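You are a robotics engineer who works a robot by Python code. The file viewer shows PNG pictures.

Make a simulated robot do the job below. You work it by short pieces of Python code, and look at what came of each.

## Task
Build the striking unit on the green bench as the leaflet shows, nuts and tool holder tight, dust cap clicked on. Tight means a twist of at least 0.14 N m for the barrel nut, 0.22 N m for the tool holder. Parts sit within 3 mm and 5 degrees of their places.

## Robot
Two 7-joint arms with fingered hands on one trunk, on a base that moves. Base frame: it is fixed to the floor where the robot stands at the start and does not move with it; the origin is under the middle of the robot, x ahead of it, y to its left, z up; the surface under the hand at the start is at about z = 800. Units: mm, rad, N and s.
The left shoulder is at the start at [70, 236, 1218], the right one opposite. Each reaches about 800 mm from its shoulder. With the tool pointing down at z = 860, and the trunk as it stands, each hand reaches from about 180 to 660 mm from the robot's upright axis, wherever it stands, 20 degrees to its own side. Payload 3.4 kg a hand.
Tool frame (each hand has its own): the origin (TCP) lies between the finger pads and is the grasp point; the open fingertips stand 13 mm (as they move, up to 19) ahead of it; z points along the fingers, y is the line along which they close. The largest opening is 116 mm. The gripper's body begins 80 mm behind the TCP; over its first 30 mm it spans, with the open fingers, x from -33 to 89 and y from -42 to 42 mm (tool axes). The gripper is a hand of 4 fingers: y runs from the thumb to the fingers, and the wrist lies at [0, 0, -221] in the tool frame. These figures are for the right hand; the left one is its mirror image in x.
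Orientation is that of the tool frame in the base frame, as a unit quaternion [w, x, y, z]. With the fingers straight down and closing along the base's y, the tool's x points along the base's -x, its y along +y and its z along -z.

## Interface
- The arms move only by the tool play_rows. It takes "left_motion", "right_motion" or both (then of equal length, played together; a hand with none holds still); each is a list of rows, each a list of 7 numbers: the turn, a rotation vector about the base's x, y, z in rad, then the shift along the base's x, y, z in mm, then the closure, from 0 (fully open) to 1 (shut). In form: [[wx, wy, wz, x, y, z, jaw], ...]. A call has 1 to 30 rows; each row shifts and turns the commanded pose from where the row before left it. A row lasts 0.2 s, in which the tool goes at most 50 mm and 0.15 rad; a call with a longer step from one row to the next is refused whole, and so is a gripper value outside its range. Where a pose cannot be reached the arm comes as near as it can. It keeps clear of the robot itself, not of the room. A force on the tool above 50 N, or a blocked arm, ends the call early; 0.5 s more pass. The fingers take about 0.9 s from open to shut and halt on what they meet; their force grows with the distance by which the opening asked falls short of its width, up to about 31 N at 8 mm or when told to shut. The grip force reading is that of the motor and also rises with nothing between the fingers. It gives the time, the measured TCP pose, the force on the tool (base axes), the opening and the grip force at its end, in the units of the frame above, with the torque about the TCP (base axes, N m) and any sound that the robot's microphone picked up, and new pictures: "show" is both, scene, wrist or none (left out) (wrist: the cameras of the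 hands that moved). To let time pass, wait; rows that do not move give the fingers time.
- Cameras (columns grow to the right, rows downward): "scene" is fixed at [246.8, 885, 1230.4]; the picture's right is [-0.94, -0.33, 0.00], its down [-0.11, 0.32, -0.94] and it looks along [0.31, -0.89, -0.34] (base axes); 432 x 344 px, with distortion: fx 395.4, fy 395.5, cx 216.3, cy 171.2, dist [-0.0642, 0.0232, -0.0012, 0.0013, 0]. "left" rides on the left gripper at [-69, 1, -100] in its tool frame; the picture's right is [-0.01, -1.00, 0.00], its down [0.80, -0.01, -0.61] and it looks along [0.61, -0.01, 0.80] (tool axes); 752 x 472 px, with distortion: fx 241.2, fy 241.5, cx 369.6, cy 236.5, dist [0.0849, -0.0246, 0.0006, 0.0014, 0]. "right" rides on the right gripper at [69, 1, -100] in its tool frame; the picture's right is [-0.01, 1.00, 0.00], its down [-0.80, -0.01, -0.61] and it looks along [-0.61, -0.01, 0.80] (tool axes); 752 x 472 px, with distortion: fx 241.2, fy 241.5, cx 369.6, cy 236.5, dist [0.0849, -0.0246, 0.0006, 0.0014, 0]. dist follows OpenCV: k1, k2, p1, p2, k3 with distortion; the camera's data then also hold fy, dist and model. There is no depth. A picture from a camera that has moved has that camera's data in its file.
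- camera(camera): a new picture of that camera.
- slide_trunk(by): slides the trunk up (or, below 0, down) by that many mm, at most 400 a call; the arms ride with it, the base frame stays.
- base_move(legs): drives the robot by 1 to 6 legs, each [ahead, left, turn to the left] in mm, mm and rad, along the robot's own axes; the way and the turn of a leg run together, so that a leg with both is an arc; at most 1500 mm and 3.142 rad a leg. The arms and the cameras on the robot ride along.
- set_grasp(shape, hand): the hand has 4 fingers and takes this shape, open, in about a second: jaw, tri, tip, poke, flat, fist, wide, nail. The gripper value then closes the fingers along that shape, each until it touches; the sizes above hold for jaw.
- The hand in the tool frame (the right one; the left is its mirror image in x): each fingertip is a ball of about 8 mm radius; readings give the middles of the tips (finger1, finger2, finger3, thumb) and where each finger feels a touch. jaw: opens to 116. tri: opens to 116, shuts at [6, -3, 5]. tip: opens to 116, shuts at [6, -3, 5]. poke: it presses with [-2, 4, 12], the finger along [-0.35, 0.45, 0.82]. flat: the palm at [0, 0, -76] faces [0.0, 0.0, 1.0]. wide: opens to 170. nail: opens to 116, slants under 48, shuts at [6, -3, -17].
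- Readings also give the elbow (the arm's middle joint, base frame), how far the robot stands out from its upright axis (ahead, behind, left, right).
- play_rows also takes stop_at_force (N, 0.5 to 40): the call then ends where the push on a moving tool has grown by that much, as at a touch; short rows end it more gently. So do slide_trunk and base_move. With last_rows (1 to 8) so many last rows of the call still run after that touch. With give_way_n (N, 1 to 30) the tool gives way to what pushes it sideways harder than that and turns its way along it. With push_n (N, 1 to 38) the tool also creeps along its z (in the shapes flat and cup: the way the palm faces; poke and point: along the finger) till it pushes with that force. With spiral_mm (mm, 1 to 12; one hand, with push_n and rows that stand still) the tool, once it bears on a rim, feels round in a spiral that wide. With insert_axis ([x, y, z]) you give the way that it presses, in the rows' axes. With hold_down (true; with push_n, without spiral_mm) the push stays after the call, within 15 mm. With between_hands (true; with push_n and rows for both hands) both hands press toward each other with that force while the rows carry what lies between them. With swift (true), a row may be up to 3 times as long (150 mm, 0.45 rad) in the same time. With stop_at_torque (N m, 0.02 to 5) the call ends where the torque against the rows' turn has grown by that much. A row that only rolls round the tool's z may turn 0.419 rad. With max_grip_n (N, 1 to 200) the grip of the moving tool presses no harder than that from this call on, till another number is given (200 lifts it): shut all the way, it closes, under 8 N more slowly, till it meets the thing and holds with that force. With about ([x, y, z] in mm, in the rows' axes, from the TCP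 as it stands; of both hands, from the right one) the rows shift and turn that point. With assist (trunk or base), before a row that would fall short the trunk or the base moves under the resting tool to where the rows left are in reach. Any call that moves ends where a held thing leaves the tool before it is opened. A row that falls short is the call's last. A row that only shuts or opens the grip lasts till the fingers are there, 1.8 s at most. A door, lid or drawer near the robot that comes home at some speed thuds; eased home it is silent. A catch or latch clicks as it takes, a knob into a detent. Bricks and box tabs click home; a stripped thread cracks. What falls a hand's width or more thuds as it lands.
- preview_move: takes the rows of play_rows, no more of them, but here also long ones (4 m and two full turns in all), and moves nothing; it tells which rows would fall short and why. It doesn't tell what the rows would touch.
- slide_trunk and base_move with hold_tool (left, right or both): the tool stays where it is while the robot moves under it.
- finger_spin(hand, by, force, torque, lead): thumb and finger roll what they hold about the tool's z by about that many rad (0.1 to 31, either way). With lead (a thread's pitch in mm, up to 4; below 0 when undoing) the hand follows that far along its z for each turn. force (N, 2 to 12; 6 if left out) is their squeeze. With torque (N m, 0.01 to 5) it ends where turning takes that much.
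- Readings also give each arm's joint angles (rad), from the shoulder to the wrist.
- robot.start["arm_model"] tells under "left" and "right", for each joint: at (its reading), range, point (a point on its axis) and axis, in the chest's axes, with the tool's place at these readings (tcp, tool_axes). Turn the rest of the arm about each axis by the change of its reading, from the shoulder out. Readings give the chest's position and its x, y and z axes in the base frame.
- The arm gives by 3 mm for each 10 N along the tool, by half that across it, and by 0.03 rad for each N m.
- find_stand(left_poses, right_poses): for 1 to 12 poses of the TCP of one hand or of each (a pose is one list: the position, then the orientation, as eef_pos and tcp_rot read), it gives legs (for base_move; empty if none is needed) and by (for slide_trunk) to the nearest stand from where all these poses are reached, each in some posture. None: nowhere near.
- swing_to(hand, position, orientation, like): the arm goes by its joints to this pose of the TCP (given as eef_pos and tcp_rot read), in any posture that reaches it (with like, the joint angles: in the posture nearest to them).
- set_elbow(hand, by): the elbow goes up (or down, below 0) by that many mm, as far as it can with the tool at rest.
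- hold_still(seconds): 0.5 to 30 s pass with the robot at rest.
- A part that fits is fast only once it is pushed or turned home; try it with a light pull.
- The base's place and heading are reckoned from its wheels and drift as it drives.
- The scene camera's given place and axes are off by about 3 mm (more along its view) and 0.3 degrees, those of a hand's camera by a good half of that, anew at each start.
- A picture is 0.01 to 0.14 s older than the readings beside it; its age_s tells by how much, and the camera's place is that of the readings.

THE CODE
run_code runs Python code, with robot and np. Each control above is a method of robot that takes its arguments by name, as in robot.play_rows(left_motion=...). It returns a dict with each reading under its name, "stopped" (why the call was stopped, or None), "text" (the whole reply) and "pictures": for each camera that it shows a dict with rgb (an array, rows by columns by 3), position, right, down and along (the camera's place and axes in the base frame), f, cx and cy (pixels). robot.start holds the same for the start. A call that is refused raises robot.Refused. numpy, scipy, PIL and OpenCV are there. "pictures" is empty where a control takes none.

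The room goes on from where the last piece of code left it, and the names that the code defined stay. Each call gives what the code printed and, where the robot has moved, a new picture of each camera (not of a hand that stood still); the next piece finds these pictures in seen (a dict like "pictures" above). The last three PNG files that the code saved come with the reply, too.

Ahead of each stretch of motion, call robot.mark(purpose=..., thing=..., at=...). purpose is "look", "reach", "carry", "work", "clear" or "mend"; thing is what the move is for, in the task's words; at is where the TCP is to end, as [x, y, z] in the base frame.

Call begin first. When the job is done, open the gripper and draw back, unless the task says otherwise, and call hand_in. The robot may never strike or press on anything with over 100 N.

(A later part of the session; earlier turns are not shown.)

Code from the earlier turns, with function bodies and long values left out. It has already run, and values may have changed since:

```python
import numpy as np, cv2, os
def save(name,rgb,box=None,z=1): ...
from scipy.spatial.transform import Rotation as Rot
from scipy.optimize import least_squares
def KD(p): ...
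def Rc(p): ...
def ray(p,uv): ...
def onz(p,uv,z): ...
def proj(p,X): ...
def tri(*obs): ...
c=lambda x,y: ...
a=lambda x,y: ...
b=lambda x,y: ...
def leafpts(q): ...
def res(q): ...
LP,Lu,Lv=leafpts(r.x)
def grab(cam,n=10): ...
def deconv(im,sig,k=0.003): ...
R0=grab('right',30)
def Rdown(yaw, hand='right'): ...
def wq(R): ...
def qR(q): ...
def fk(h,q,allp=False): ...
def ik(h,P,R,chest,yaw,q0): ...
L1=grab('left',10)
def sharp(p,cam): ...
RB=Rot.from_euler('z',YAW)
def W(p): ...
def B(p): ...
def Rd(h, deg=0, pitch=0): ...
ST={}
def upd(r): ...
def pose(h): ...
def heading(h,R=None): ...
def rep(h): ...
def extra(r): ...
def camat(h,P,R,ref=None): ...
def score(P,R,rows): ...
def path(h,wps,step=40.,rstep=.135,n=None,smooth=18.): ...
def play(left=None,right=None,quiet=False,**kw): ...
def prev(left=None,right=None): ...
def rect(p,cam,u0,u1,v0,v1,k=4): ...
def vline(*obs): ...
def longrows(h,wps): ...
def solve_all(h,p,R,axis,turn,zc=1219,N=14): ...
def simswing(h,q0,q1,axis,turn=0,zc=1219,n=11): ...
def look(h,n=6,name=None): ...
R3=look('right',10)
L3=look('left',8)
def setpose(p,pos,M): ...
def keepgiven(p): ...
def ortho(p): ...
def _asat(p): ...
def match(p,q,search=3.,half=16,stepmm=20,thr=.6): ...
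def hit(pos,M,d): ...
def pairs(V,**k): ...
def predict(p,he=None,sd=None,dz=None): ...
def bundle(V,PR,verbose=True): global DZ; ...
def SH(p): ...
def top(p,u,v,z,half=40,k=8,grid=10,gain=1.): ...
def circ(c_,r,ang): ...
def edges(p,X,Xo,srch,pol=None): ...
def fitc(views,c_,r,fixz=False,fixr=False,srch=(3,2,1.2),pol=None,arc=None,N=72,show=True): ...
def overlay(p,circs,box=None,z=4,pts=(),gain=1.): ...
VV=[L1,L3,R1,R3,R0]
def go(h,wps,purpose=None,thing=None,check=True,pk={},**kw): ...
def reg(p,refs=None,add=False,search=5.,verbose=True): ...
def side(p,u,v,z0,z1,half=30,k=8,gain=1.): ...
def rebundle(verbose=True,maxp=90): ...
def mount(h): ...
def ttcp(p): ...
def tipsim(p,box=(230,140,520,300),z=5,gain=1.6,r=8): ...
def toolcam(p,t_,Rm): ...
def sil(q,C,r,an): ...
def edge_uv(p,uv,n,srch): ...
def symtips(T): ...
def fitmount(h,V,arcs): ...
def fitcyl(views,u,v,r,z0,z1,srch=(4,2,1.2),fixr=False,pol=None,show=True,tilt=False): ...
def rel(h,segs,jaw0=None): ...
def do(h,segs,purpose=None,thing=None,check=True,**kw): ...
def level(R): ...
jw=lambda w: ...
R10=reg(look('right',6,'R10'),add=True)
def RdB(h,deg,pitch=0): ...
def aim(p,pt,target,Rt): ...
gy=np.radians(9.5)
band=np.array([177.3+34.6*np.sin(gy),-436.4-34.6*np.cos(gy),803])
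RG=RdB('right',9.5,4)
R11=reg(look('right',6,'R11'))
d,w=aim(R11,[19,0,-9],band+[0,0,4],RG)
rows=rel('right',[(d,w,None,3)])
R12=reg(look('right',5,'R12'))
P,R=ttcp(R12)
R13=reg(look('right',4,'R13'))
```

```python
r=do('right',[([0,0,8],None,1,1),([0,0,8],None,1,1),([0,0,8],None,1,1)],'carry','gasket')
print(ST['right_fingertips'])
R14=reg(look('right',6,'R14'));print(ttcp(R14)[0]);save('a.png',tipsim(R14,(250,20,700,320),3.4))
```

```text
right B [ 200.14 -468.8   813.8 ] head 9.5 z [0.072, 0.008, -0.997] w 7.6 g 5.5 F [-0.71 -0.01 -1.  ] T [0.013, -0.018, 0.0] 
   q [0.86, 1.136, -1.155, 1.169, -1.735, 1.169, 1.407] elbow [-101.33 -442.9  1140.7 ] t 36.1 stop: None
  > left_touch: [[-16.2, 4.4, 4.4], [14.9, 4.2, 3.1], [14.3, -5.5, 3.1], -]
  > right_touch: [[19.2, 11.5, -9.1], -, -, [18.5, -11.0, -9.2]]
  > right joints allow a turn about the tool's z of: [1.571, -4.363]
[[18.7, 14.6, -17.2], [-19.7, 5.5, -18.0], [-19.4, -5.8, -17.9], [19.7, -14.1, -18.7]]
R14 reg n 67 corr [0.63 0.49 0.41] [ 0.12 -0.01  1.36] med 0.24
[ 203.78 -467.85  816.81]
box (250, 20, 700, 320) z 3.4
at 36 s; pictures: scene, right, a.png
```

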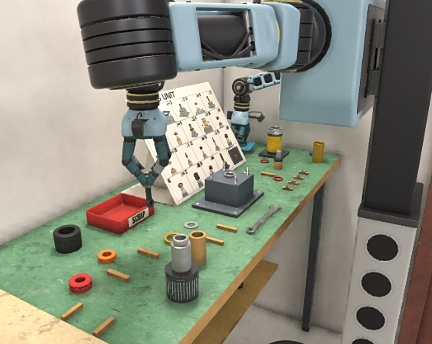

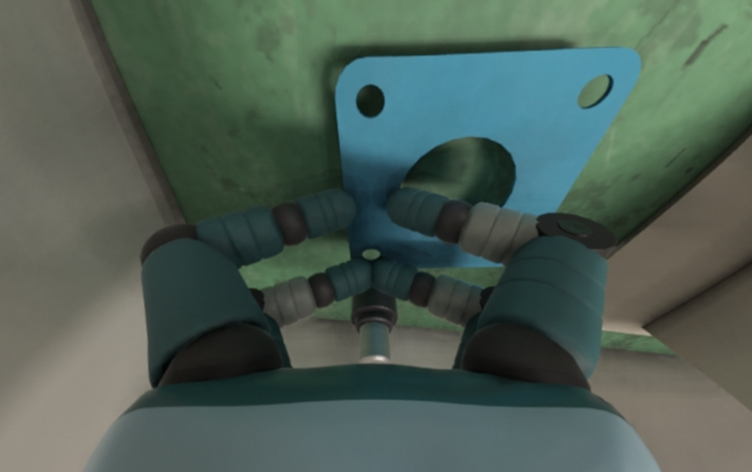

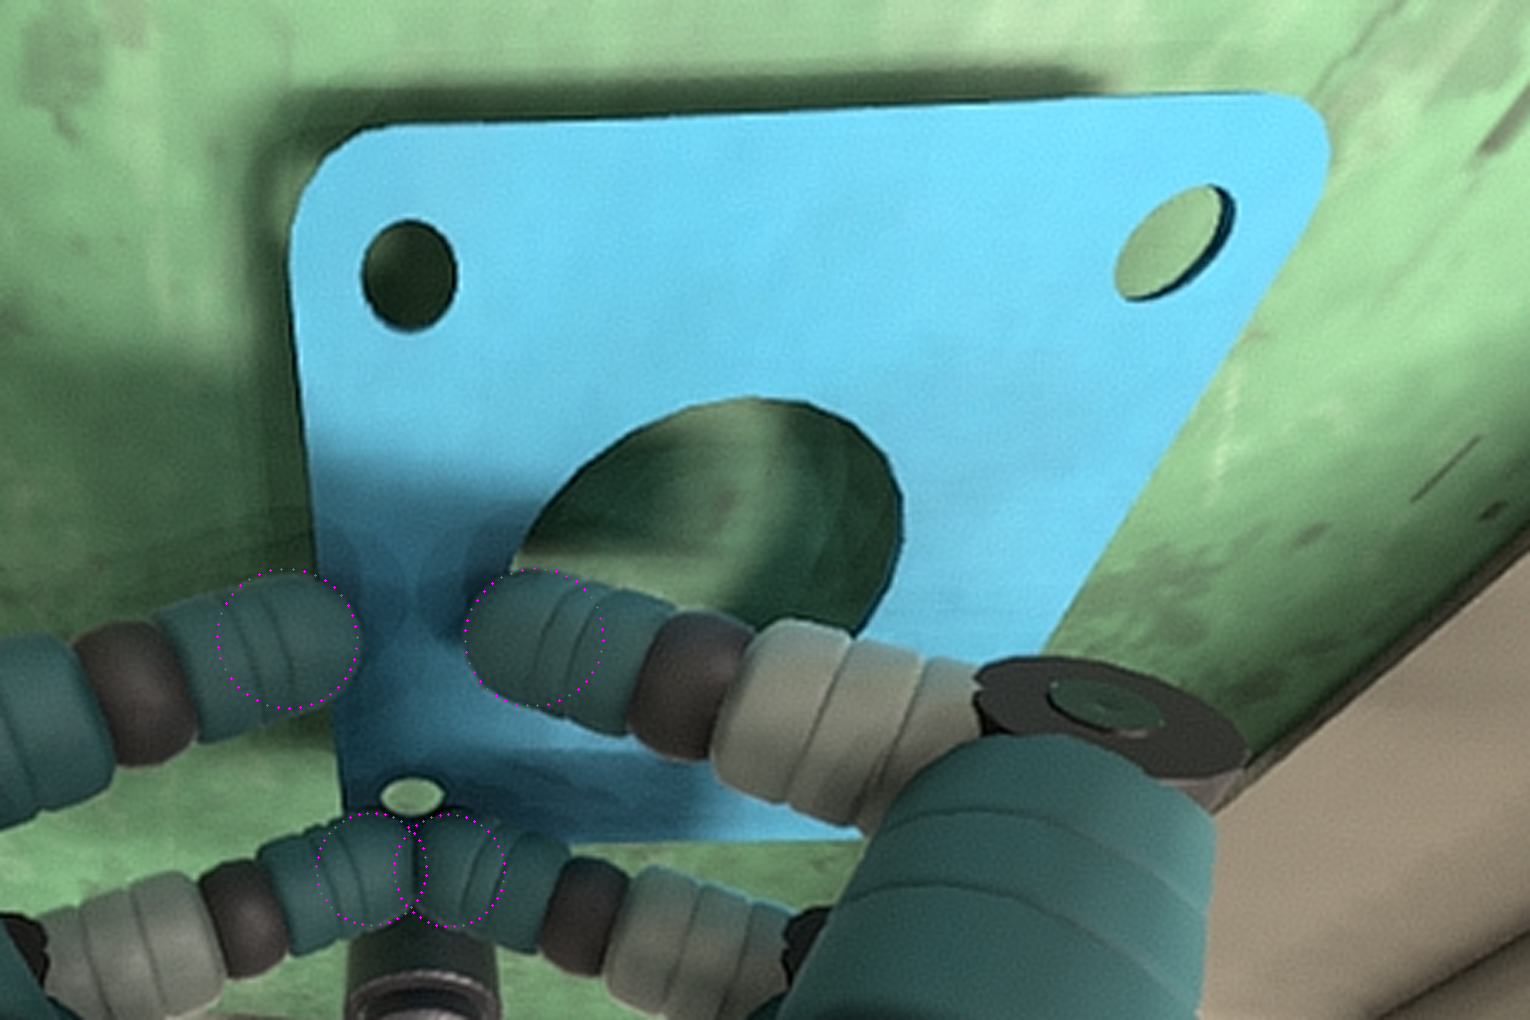

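```python
def mcirc(c_,r,N=40,a0=0,a1=360,out=1):
    an=np.radians(np.linspace(a0,a1,N,endpoint=(a1-a0)<360));return circ(np.array(c_,float),r,an),circ(np.array(c_,float),r+.5*out,an)
def mline(p0,p1,o,N=25):
    X=np.linspace(p0,p1,N).astype(float);return X,X+.5*np.array(o)
def fitpose(views,curves,P,R,srch=(8,4,2,1.2),free=(0,1,2,3,4,5),prior=(3,3,3,.1,.1,.1),show=True):
    """curves: ((X,Xout),pol) in the part's frame; pose in the bench frame"""
    P0=np.array(P,float);R0_=R;x=np.zeros(6);free=list(free);prior=np.array(prior,float)
    def T(x): return P0+x[:3],Rot.from_rotvec(x[3:])*R0_
    for sr in srch:
        P,R=T(x);E=[(p,X)+edges(p,P+R.apply(X),P+R.apply(Xo),sr,pol) for p in views for (X,Xo),pol in curves]
        def f(y):
            z=np.zeros(6);z[free]=y;P,R=T(z)
            return np.concatenate([((proj(p,W(P+R.apply(X)))-e)*n).sum(1)[ok] for p,X,e,n,ok in E]+[.3*y/prior[free]])
        rr=least_squares(f,x[free],loss='cauchy',f_scale=.3*max(1,sr/3),x_scale=prior[free]);x[free]=rr.x
    P,R=T(x)
    if show: print('pose',P,'rot deg',R.as_euler('xyz',degrees=True),'n',len(rr.fun),'med %.2f'%np.median(np.abs(rr.fun)))
    return P,R
def showpose(p,curves,P,R,box,z=4,gain=1.,extra_=()):
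    im=overlay(p,list(extra_),box,z,gain=gain)
    for (X,_),pol in curves:
        for q in (proj(p,W(P+R.apply(X)))-box[:2]+.5)*z-.5: cv2.circle(im,(int(round(q[0])),int(round(q[1]))),1,(255,255,0),-1)
    return im
bl=[-1,0,2.5];gr=[1,0,-2.5]
GM=[(mcirc([0,0,0],23.2,50,40,230),bl)]+[(mcirc([a_,b_,0],4.5,20),bl) for a_,b_ in((-35,35),(-35,-35),(35,-35))]+[(mline([-46,-36,0],[-46,36,0],[-1,0,0]),gr),(mline([-36,46,0],[0,46,0],[0,1,0]),gr),(mline([-36,-46,0],[-10,-46,0],[0,-1,0]),gr),(mline([46,-15,0],[46,20,0],[1,0,0]),gr)]
Pg,Rg=fitpose([R12],GM,[177.3,-436.4,804.5],Rot.from_euler('z',gy))
def inhand(p,P,R):
    Pt,Rt=ttcp(p);return Rt.inv().apply(P-Pt),Rt.inv()*R
def outhand(p,ih):
    Pt,Rt=ttcp(p);return Pt+Rt.apply(ih[0]),Rt*ih[1]
IH=inhand(R12,Pg,Rg);print(IH[0])
Pg,Rg=fitpose([R14],GM,*outhand(R14,IH),srch=(10,6,3,1.5));IH=inhand(R14,Pg,Rg);print(IH[0])
save('a.png',showpose(R14,GM,Pg,Rg,(250,20,700,320),3.4,1.3))
```

```text
pose [ 177.11 -436.38  804.81] rot deg [ 0.3  -0.11  9.6 ] n 190 med 0.19
[ 20.39  34.49 -10.64]
pose [ 177.37 -436.63  825.15] rot deg [-2.36 -0.23  9.38] n 181 med 0.11
[20.31 35.08 -9.88]
box (250, 20, 700, 320) z 3.4
at 36 s; pictures: a.png
```

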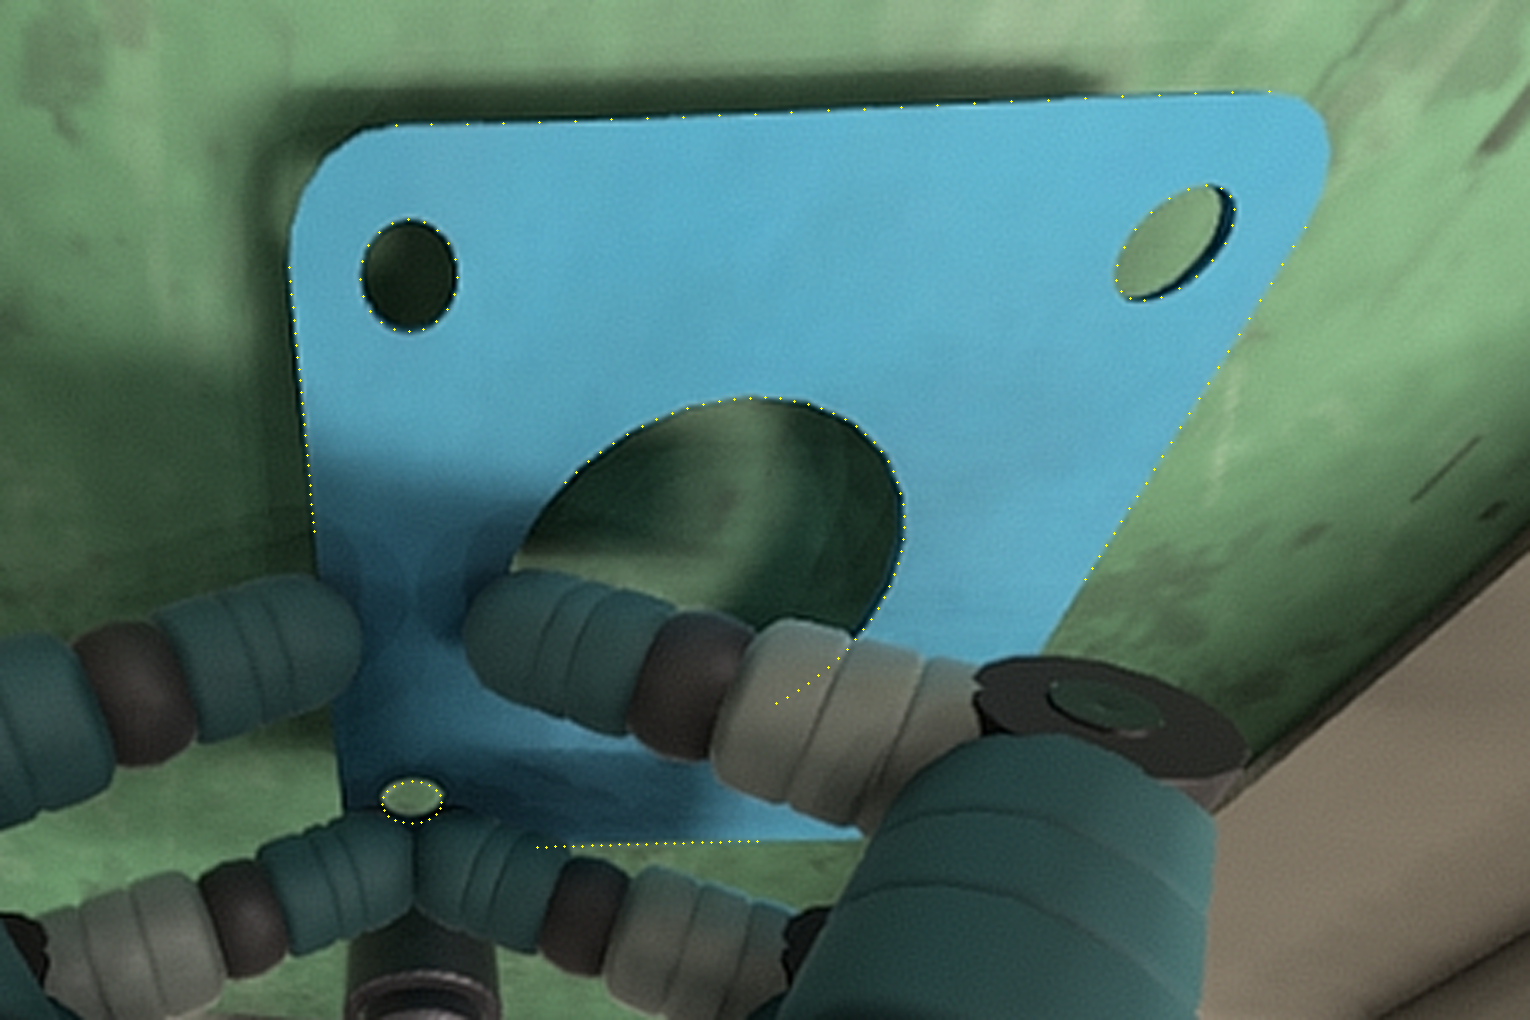

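```python
r=do('right',[([-10,5,50],None,1,4)],'carry','gasket',max_grip_n=8)
print(ST['right_fingertips'])
R15=reg(look('right',4,'R15'));Pg,Rg=fitpose([R15],GM,*outhand(R15,IH),srch=(10,6,3,1.5));IH=inhand(R15,Pg,Rg);print(IH[0])
```

```text
right B [ 190.03 -463.24  865.6 ] head 9.4 z [0.072, 0.008, -0.997] w 7.4 g 8.4 F [-0.41  0.64 -1.7 ] T [-0.038, -0.016, 0.01] 
   q [0.895, 1.257, -1.124, 1.358, -1.721, 1.26, 1.482] elbow [-124.57 -460.22 1164.6 ] t 37.5 stop: None
  > left_touch: [[-16.5, 4.5, 3.8], [14.1, 4.6, 3.4], [14.2, -6.0, 2.5], -]
  > right_touch: [[19.4, 10.4, -8.8], -, -, [19.7, -11.2, -9.1]]
  > right joints allow a turn about the tool's z of: [1.396, -4.363]
[[18.7, 14.6, -17.2], [-18.6, 6.5, -18.9], [-18.9, -5.5, -18.5], [19.6, -14.6, -16.5]]
R15 reg n 86 corr [2.22 0.91 0.59] [-0.08 -1.    1.72] med 0.33
pose [ 167.01 -430.92  876.26] rot deg [-1.2  -0.45  9.43] n 184 med 0.21
[ 20.27  34.8  -10.3 ]
at 37 s; pictures: scene, right
```

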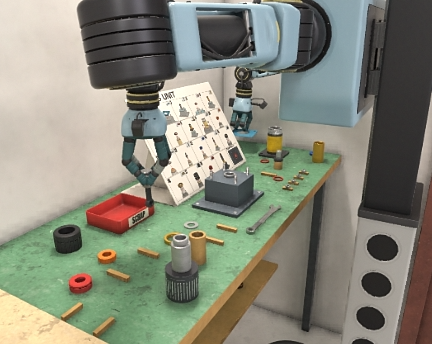

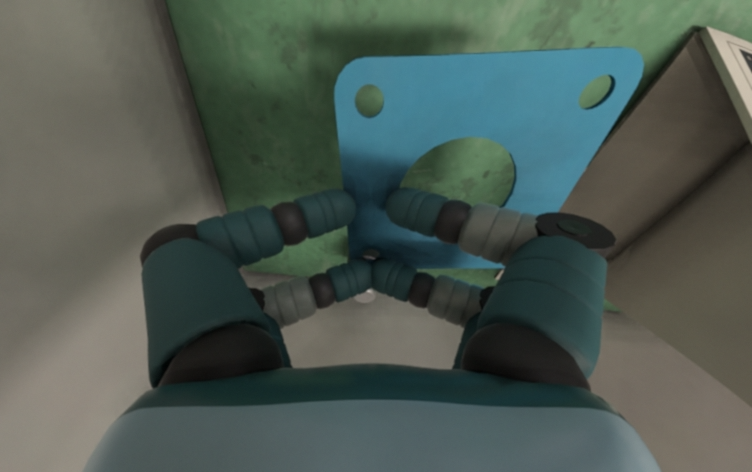

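```python
studs=[fitc(V_,[3.8+a_,.6+b_,893],3.5,pol=[-1,-1,-1],srch=(1.5,1),arc=(0,110),N=24,fixr=True) for a_,b_,V_ in((35,35,[L1,L3,R3,R0]),(35,-35,VV),(-35,35,VV),(-35,-35,VV))]
SS=np.array(studs)[:,:2];HC=SS.mean(0);Dn=np.array([(35,35),(35,-35),(-35,35),(-35,-35)]);HY=np.arctan2((Dn[:,0]*(SS-HC)[:,1]-Dn[:,1]*(SS-HC)[:,0]).sum(),(Dn*(SS-HC)).sum());print(HC,np.degrees(HY))
def goM(p,wps,purpose=None,thing=None,**kw):
    """waypoints for the true TCP in the map; p: registered view at the present pose"""
    h=p['hand'];P,R=ttcp(p);Pr,Rr=pose(h);off=B(Pr)-P;dR=(RB*R).inv()*Rr
    return go(h,[(np.array(w[0])+off,None if w[1] is None else RB*w[1]*dR)+tuple(w[2:]) for w in wps],purpose,thing,**kw)
def handfor(ih,P,R):
    Rt=R*ih[1].inv();return np.array(P,float)-Rt.apply(ih[0]),Rt
RH=Rot.from_euler('z',HY);Pt,Rt=handfor(IH,[*HC,908],RH);print(Pt)
r=goM(R15,[([175,-458,930],None),([85,-400,935],None),([50,-240,930],None),(Pt+[0,-25,16],Rt),(Pt,Rt)],'carry','gasket',pk=dict(step=32))
R16=reg(look('right',6,'R16'));Pg,Rg=fitpose([R16],GM,*outhand(R16,IH),srch=(6,3,1.5));IH=inhand(R16,Pg,Rg);print(IH[0])
```

```text
c [ 38.79  35.5  893.27] dia 7.00 n 90 med 0.15
c [ 38.75 -34.47 892.97] dia 7.00 n 120 med 0.20
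c [-30.72  35.97 893.13] dia 7.00 n 116 med 0.21
c [-30.97 -34.04 893.05] dia 7.00 n 120 med 0.22
[3.96 0.74] -0.24459173141775123
[ 24.66 -34.01 898.44]
right B [ 21.63 -36.12 897.5 ] head -0.1 z [0.063, 0.019, -0.998] w 7.4 g 8.0 F [ 0.89  0.14 -0.1 ] T [-0.01, -0.002, 0.0] 
   q [0.693, 0.567, -1.183, 2.276, -2.3, 1.861, 3.005] elbow [ -50.77 -333.14 1038.9 ] t 42.6 stop: None
  > left_touch: [[-15.3, 3.4, 4.0], [12.9, 4.9, 3.3], [14.5, -5.6, 2.9], -]
  > right_touch: [[23.6, 10.7, -9.2], -, -, [22.0, -12.0, -8.8]]
  > right joints allow a turn about the tool's z of: [0.175, -6.283]
R16 reg n 759 corr [0.24 1.25 0.73] [-1.33 -0.34  2.47] med 0.6
pose [  4.07  -1.17 909.33] rot deg [ 0.84 -0.18 -0.  ] n 184 med 0.19
[ 20.25  34.47 -10.77]
at 43 s; pictures: scene, right
```

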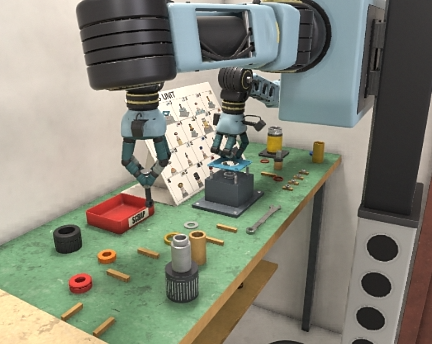

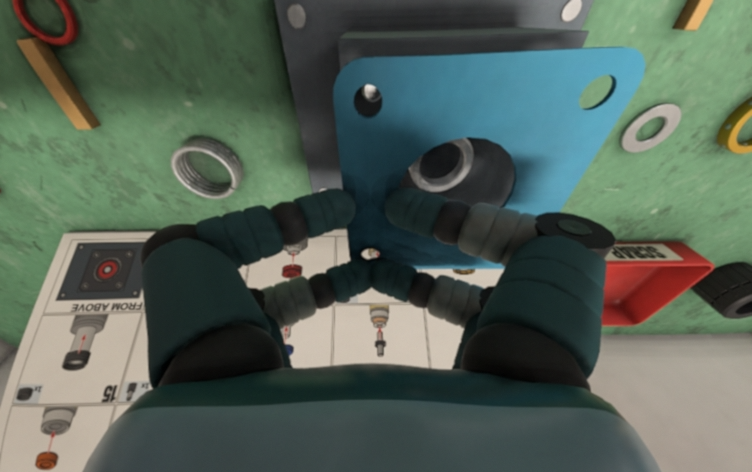

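```python
b1=fitc([R16],[*HC,879.5],15.1,fixz=True,fixr=True,pol=[-1,-1,-1],srch=(4,2,1))
b2=fitc([R16],[*HC,879.5],15.1,fixr=False,fixz=True,pol=[-1,-1,-1],srch=(4,2,1))
ST4=[HC+RH.apply([a_,b_,0])[:2] for a_,b_ in Dn]
save('a.png',overlay(R16,[[*HC,879.5,15],[*HC,879.5,10.5]]+[[*q,893.1,3.5] for q in ST4],(320,30,560,220),6,gain=1.3))
LP0=LP.copy()
save('b.png',np.clip(rect(R16,'right',60,410,0,140,4.4)*1.3,0,255))
save('c.png',np.clip(SH(R16)*1.3,0,255),(150,120,270,215),10)
```

```text
c [  4.57   0.92 879.5 ] dia 30.20 n 39 med 0.17
c [  3.96   0.57 879.5 ] dia 31.32 n 48 med 0.11
box (320, 30, 560, 220) z 6
at 43 s; pictures: a.png, b.png, c.png
```

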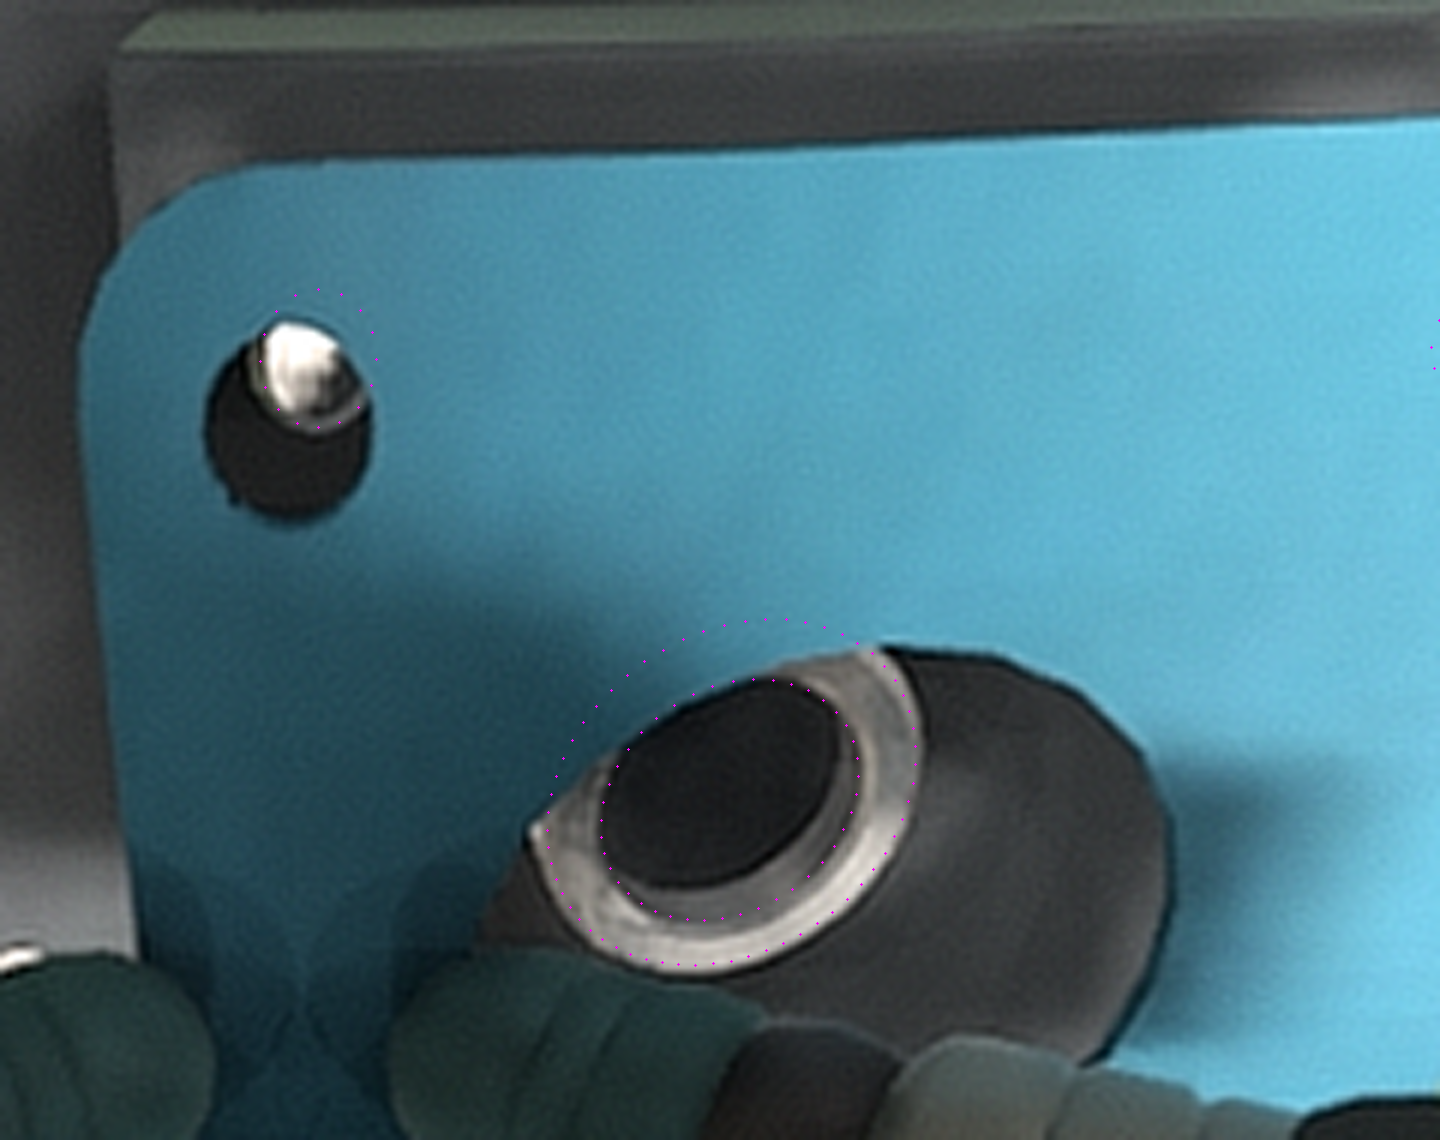

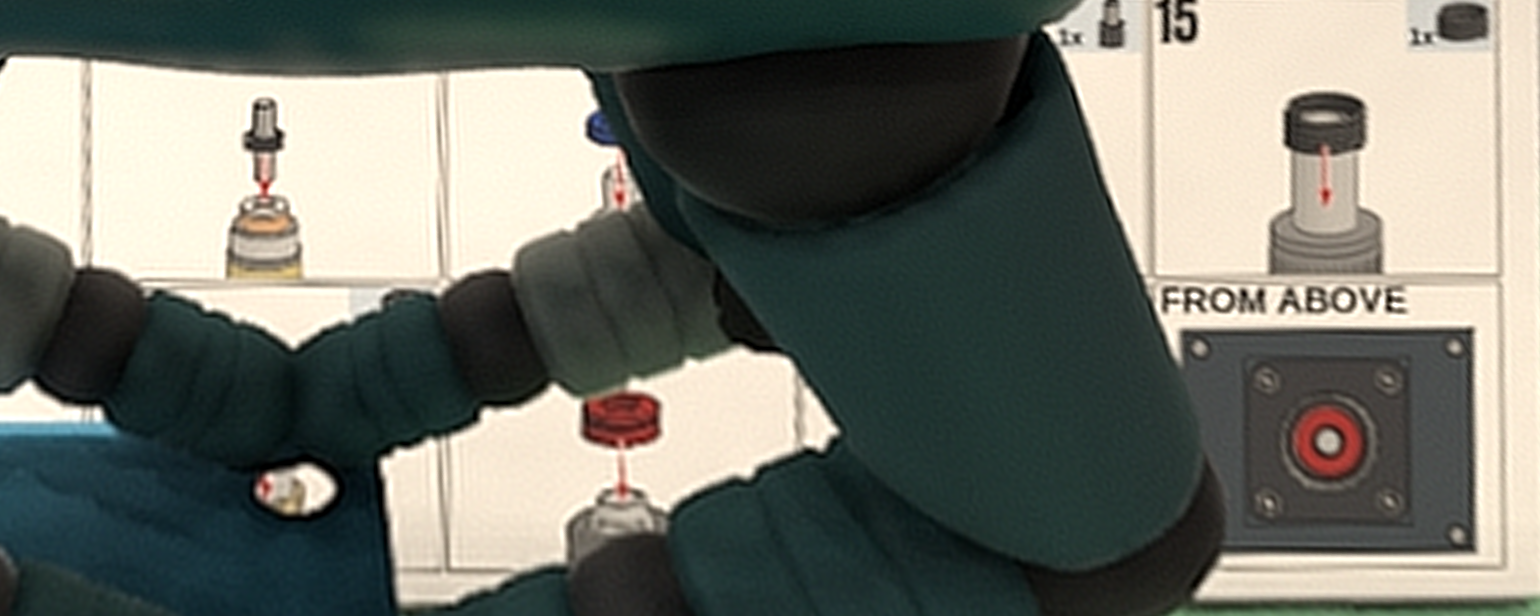

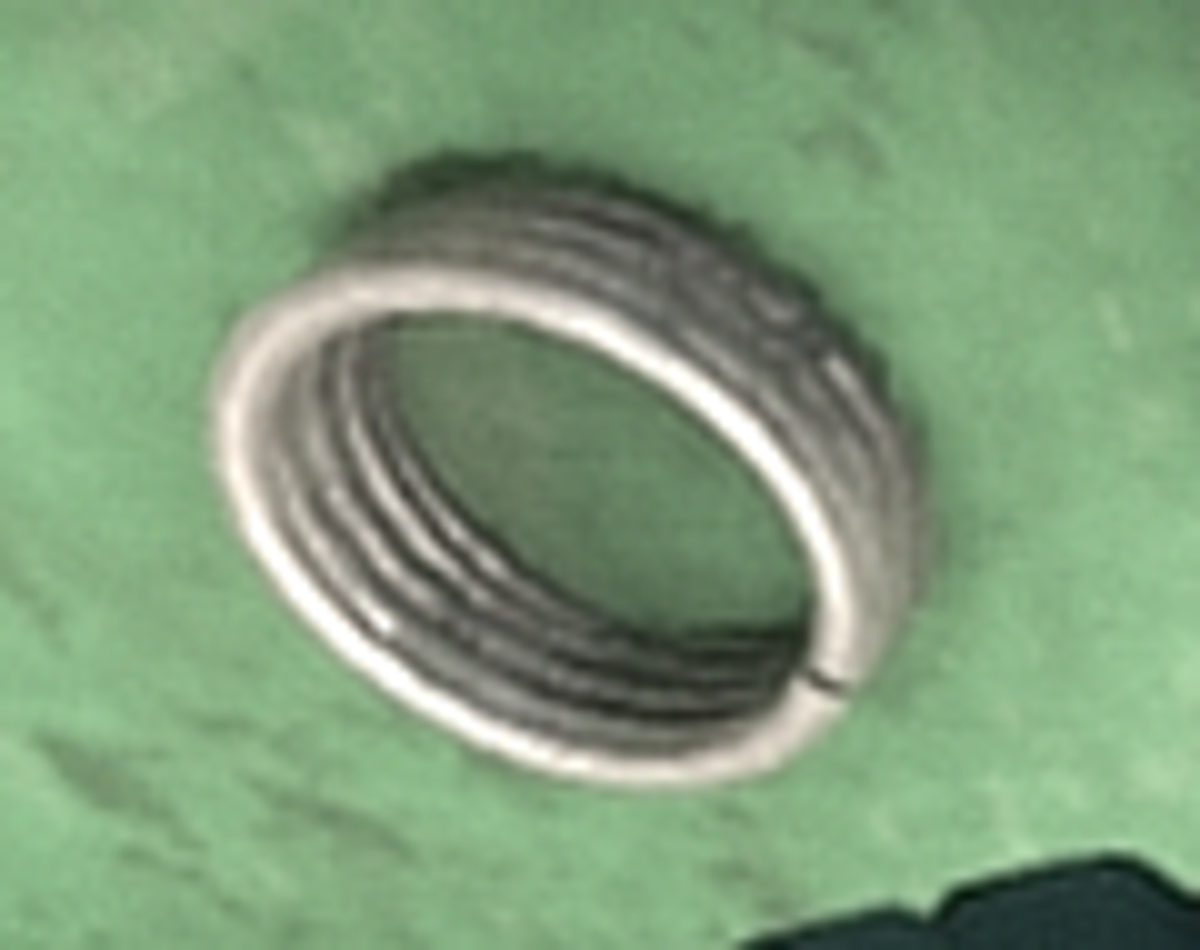

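```python
def corr(p,ih,P,R):
    Pt,Rt=handfor(ih,P,R);P0,R0_=ttcp(p);return Pt-P0,(Rt*R0_.inv()).as_rotvec()
d,w=corr(R16,IH,[*HC,896.8],RH);print(d,w)
r=do('right',[(d,w,None,3)],'carry','gasket')
R17=reg(look('right',6,'R17'));Pg,Rg=fitpose([R17],GM,*outhand(R17,IH),srch=(6,3,1.5));IH=inhand(R17,Pg,Rg);print(IH[0])
b2=fitc([R17],[*HC,879.5],15.6,fixz=True,pol=[-1,-1,-1],srch=(4,2,1))
save('a.png',overlay(R17,[[*HC,879.5,15.6]]+[[*q,892.5,4] for q in ST4],(320,40,660,280),4.5,gain=1.3))
```

```text
[ -0.29   1.68 -12.09] [-0.01  0.   -0.  ]
right B [ 21.05 -34.39 885.1 ] head -0.5 z [0.06, 0.003, -0.998] w 7.4 g 8.2 F [-0.33 -0.46 -0.9 ] T [-0.079, -0.013, 0.01] 
   q [0.684, 0.552, -1.215, 2.244, -2.334, 1.852, 3.009] elbow [ -53.83 -326.14 1035.  ] t 43.6 stop: None
  > left_touch: [[-16.3, 3.6, 4.1], [14.1, 4.9, 3.2], [13.8, -6.3, 2.5], -]
  > right_touch: [[23.0, 11.0, -8.4], -, -, [22.0, -12.2, -9.2]]
  > right joints allow a turn about the tool's z of: [0.175, -6.283]
R17 reg n 653 corr [ 0.13 -0.5   0.72] [2.23 0.18 1.67] med 0.59
pose [  3.6    1.09 896.72] rot deg [-0.24 -0.05 -0.26] n 189 med 0.19
[ 20.27  34.53 -10.86]
c [  3.76   0.31 879.5 ] dia 31.72 n 42 med 0.28
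box (320, 40, 660, 280) z 4.5
at 44 s; pictures: scene, right, a.png
```

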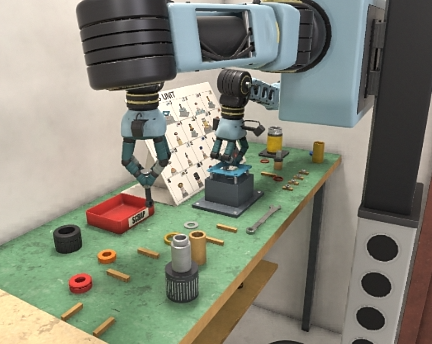

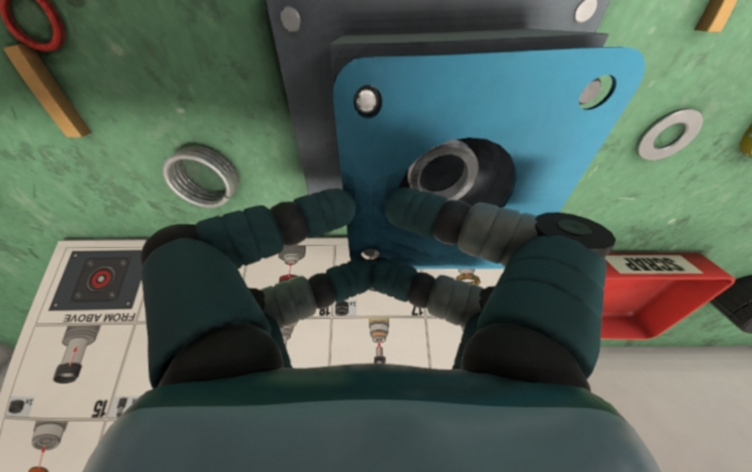

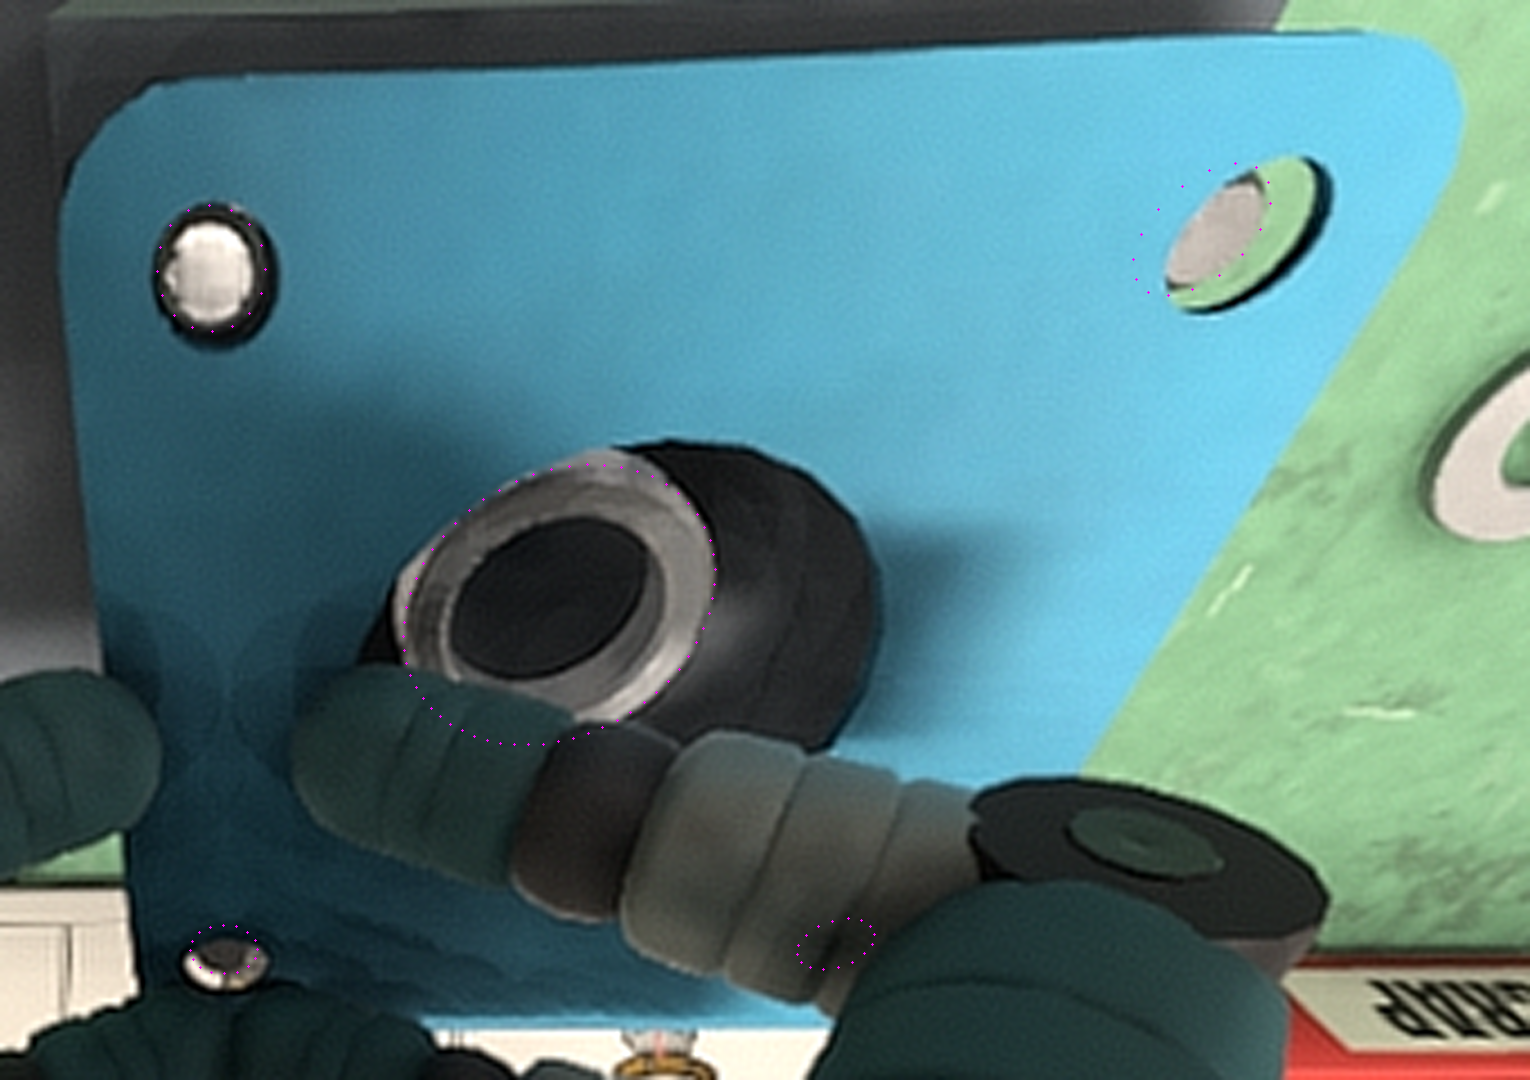

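```python
d,w=corr(R17,IH,[*HC,892.0],RH);print(d,w)
r=do('right',[([d[0],d[1]-.1,-1],None,None,1),([0,0,d[2]+1],None,None,2)],'carry','gasket')
R18=reg(look('right',5,'R18'));Pg,Rg=fitpose([R18],GM,*outhand(R18,IH),srch=(6,3,1.5));IH=inhand(R18,Pg,Rg);print(IH[0])
save('a.png',overlay(R18,[[*q,893.2,3] for q in ST4],(320,40,660,280),4.5,gain=1.3))
```

```text
[ 0.36 -0.31 -4.88] [0. 0. 0.]
right B [ 21.16 -35.69 880.4 ] head -0.5 z [0.06, 0.001, -0.998] w 7.4 g 8.1 F [-0.15 -0.33 -0.5 ] T [-0.008, -0.011, -0.02] 
   q [0.677, 0.557, -1.22, 2.239, -2.342, 1.84, 3.004] elbow [ -53.93 -326.16 1036.1 ] t 44.7 stop: None
  > left_touch: [[-16.1, 4.0, 4.0], [14.3, 5.7, 2.8], [13.4, -6.4, 4.2], -]
  > right_touch: [[23.0, 10.9, -9.1], -, -, [21.6, -11.5, -8.2]]
  > right joints allow a turn about the tool's z of: [0.175, -6.283]
R18 reg n 640 corr [-0.5   0.5   1.56] [-0.05  0.51  1.16] med 0.6
pose [  3.73   0.14 891.95] rot deg [-0.68  0.03 -0.38] n 183 med 0.21
[ 20.29  34.52 -11.  ]
box (320, 40, 660, 280) z 4.5
at 45 s; pictures: scene, right, a.png
```

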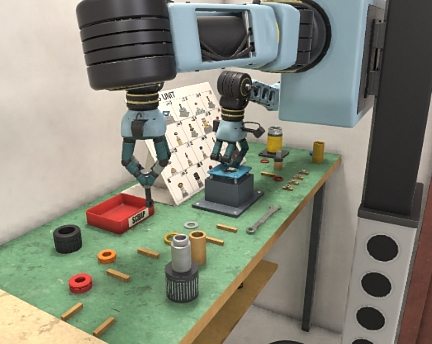

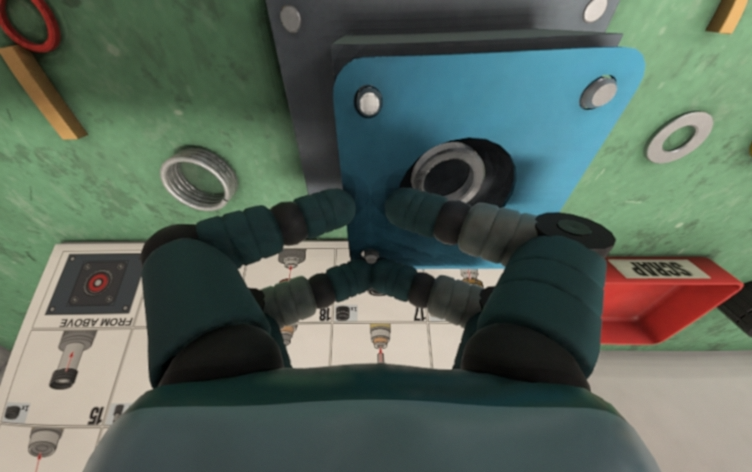

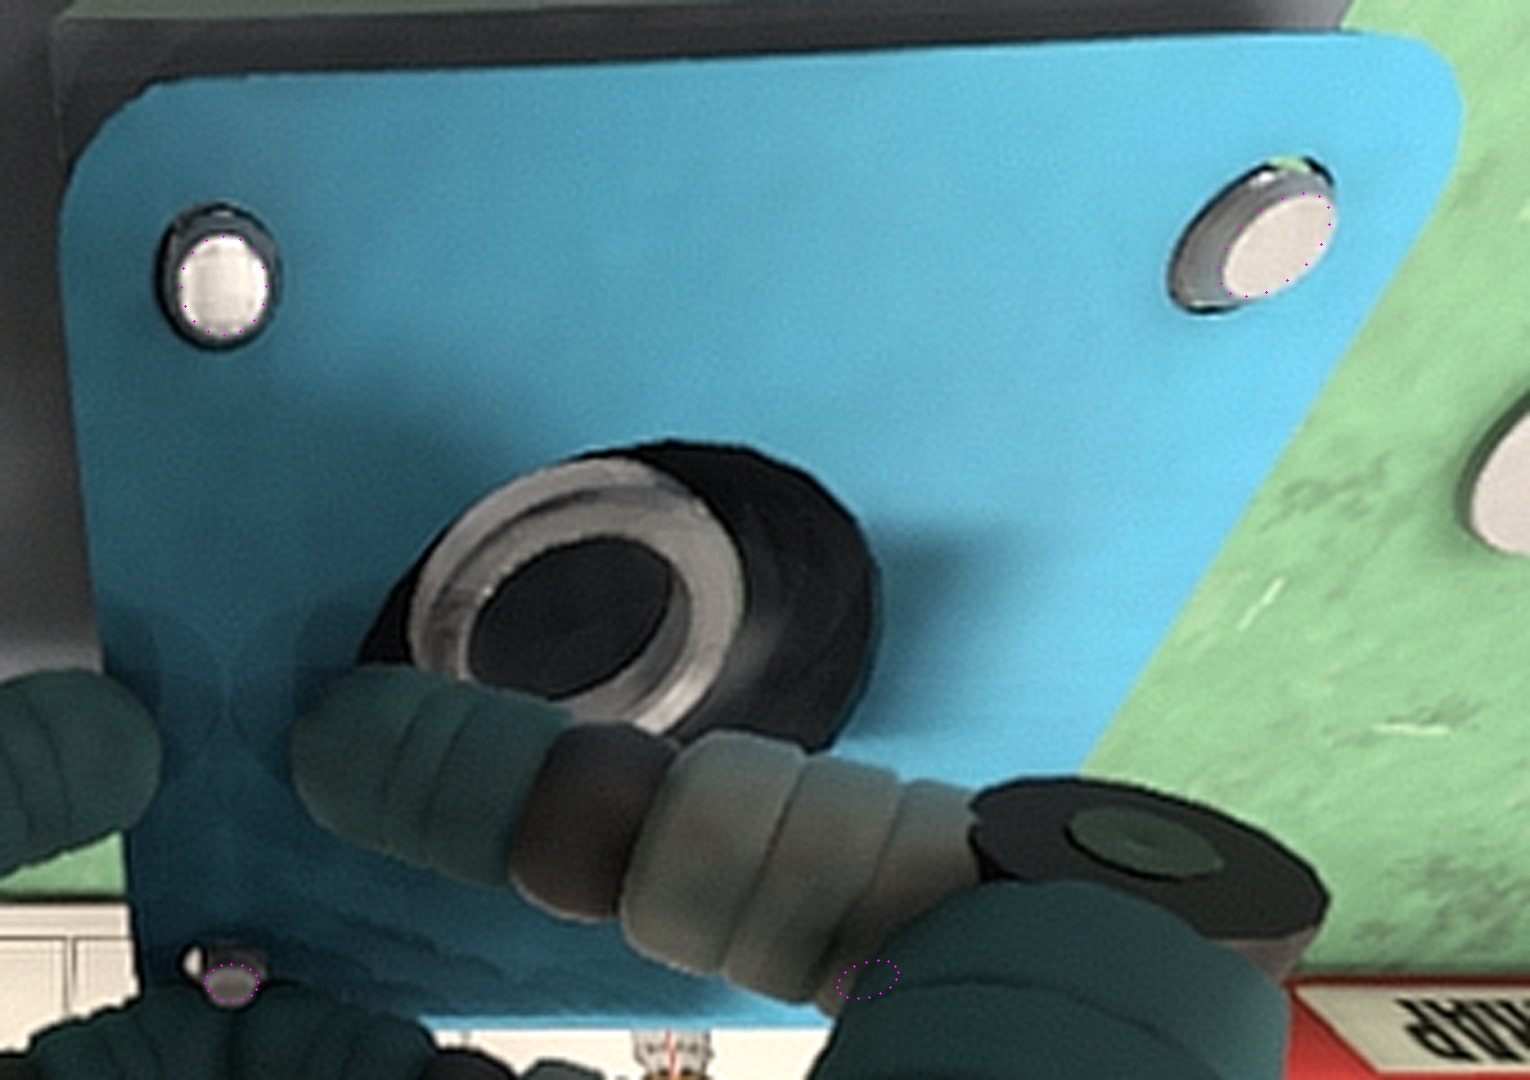

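```python
r=do('right',[([.15,.55,-.8],[.007,0,.002],jw(7),1),([0,0,0],None,None,1),([0,0,-2],None,None,1)],'carry','gasket')
print(ST['right_fingertips'])
R19=reg(look('right',4,'R19'));Pg,Rg=fitpose([R19],GM,*outhand(R19,IH),srch=(6,3,1.5));IH=inhand(R19,Pg,Rg);print(IH[0])
```

```text
right B [ 22.61 -34.64 879.2 ] head -0.6 z [0.067, 0.013, -0.998] w 7.6 g 0.0 F [-0.43 -0.47  5.9 ] T [-0.003, -0.041, 0.0] 
   q [0.674, 0.564, -1.22, 2.241, -2.349, 1.824, 3.0] elbow [ -54.44 -329.89 1036.5 ] t 45.5 stop: None
  > left_touch: [[-16.2, 4.5, 4.4], [13.8, 4.6, 2.6], [14.0, -6.0, 3.6], -]
  > right_touch: [-, -, [-15.6, -1.9, -14.3], -]
  > right joints allow a turn about the tool's z of: [0.175, -6.283]
[[18.7, 14.6, -17.2], [-18.1, 7.5, -18.1], [-18.9, -5.5, -18.5], [19.6, -14.6, -16.5]]
R19 reg n 646 corr [0.47 0.66 0.16] [-1.34 -0.5  -0.39] med 0.6
pose [  4.65   1.56 890.1 ] rot deg [-1.15 -2.97  0.14] n 127 med 0.32
[20.16 35.24 -9.67]
at 46 s; pictures: scene
```

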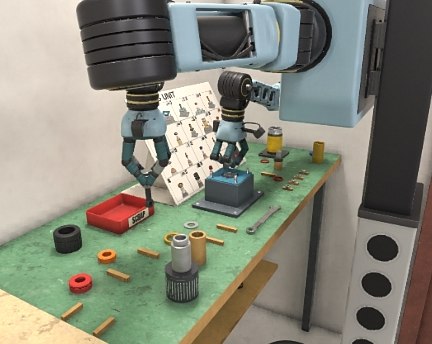

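```python
save('a.png',np.clip(SH(R19)*1.4,0,255),(250,0,700,320),3.4);S=grab('scene',6);S['hand']='scene';save('b.png',SH(S),(190,140,280,220),12)
Pg,Rg=fitpose([R19],GM,[*HC,874.5],RH,srch=(6,3,1.5))
```

```text
pose [  3.47  -0.08 875.61] rot deg [-0.43  0.2   0.01] n 158 med 0.19
at 46 s; pictures: a.png, b.png
```

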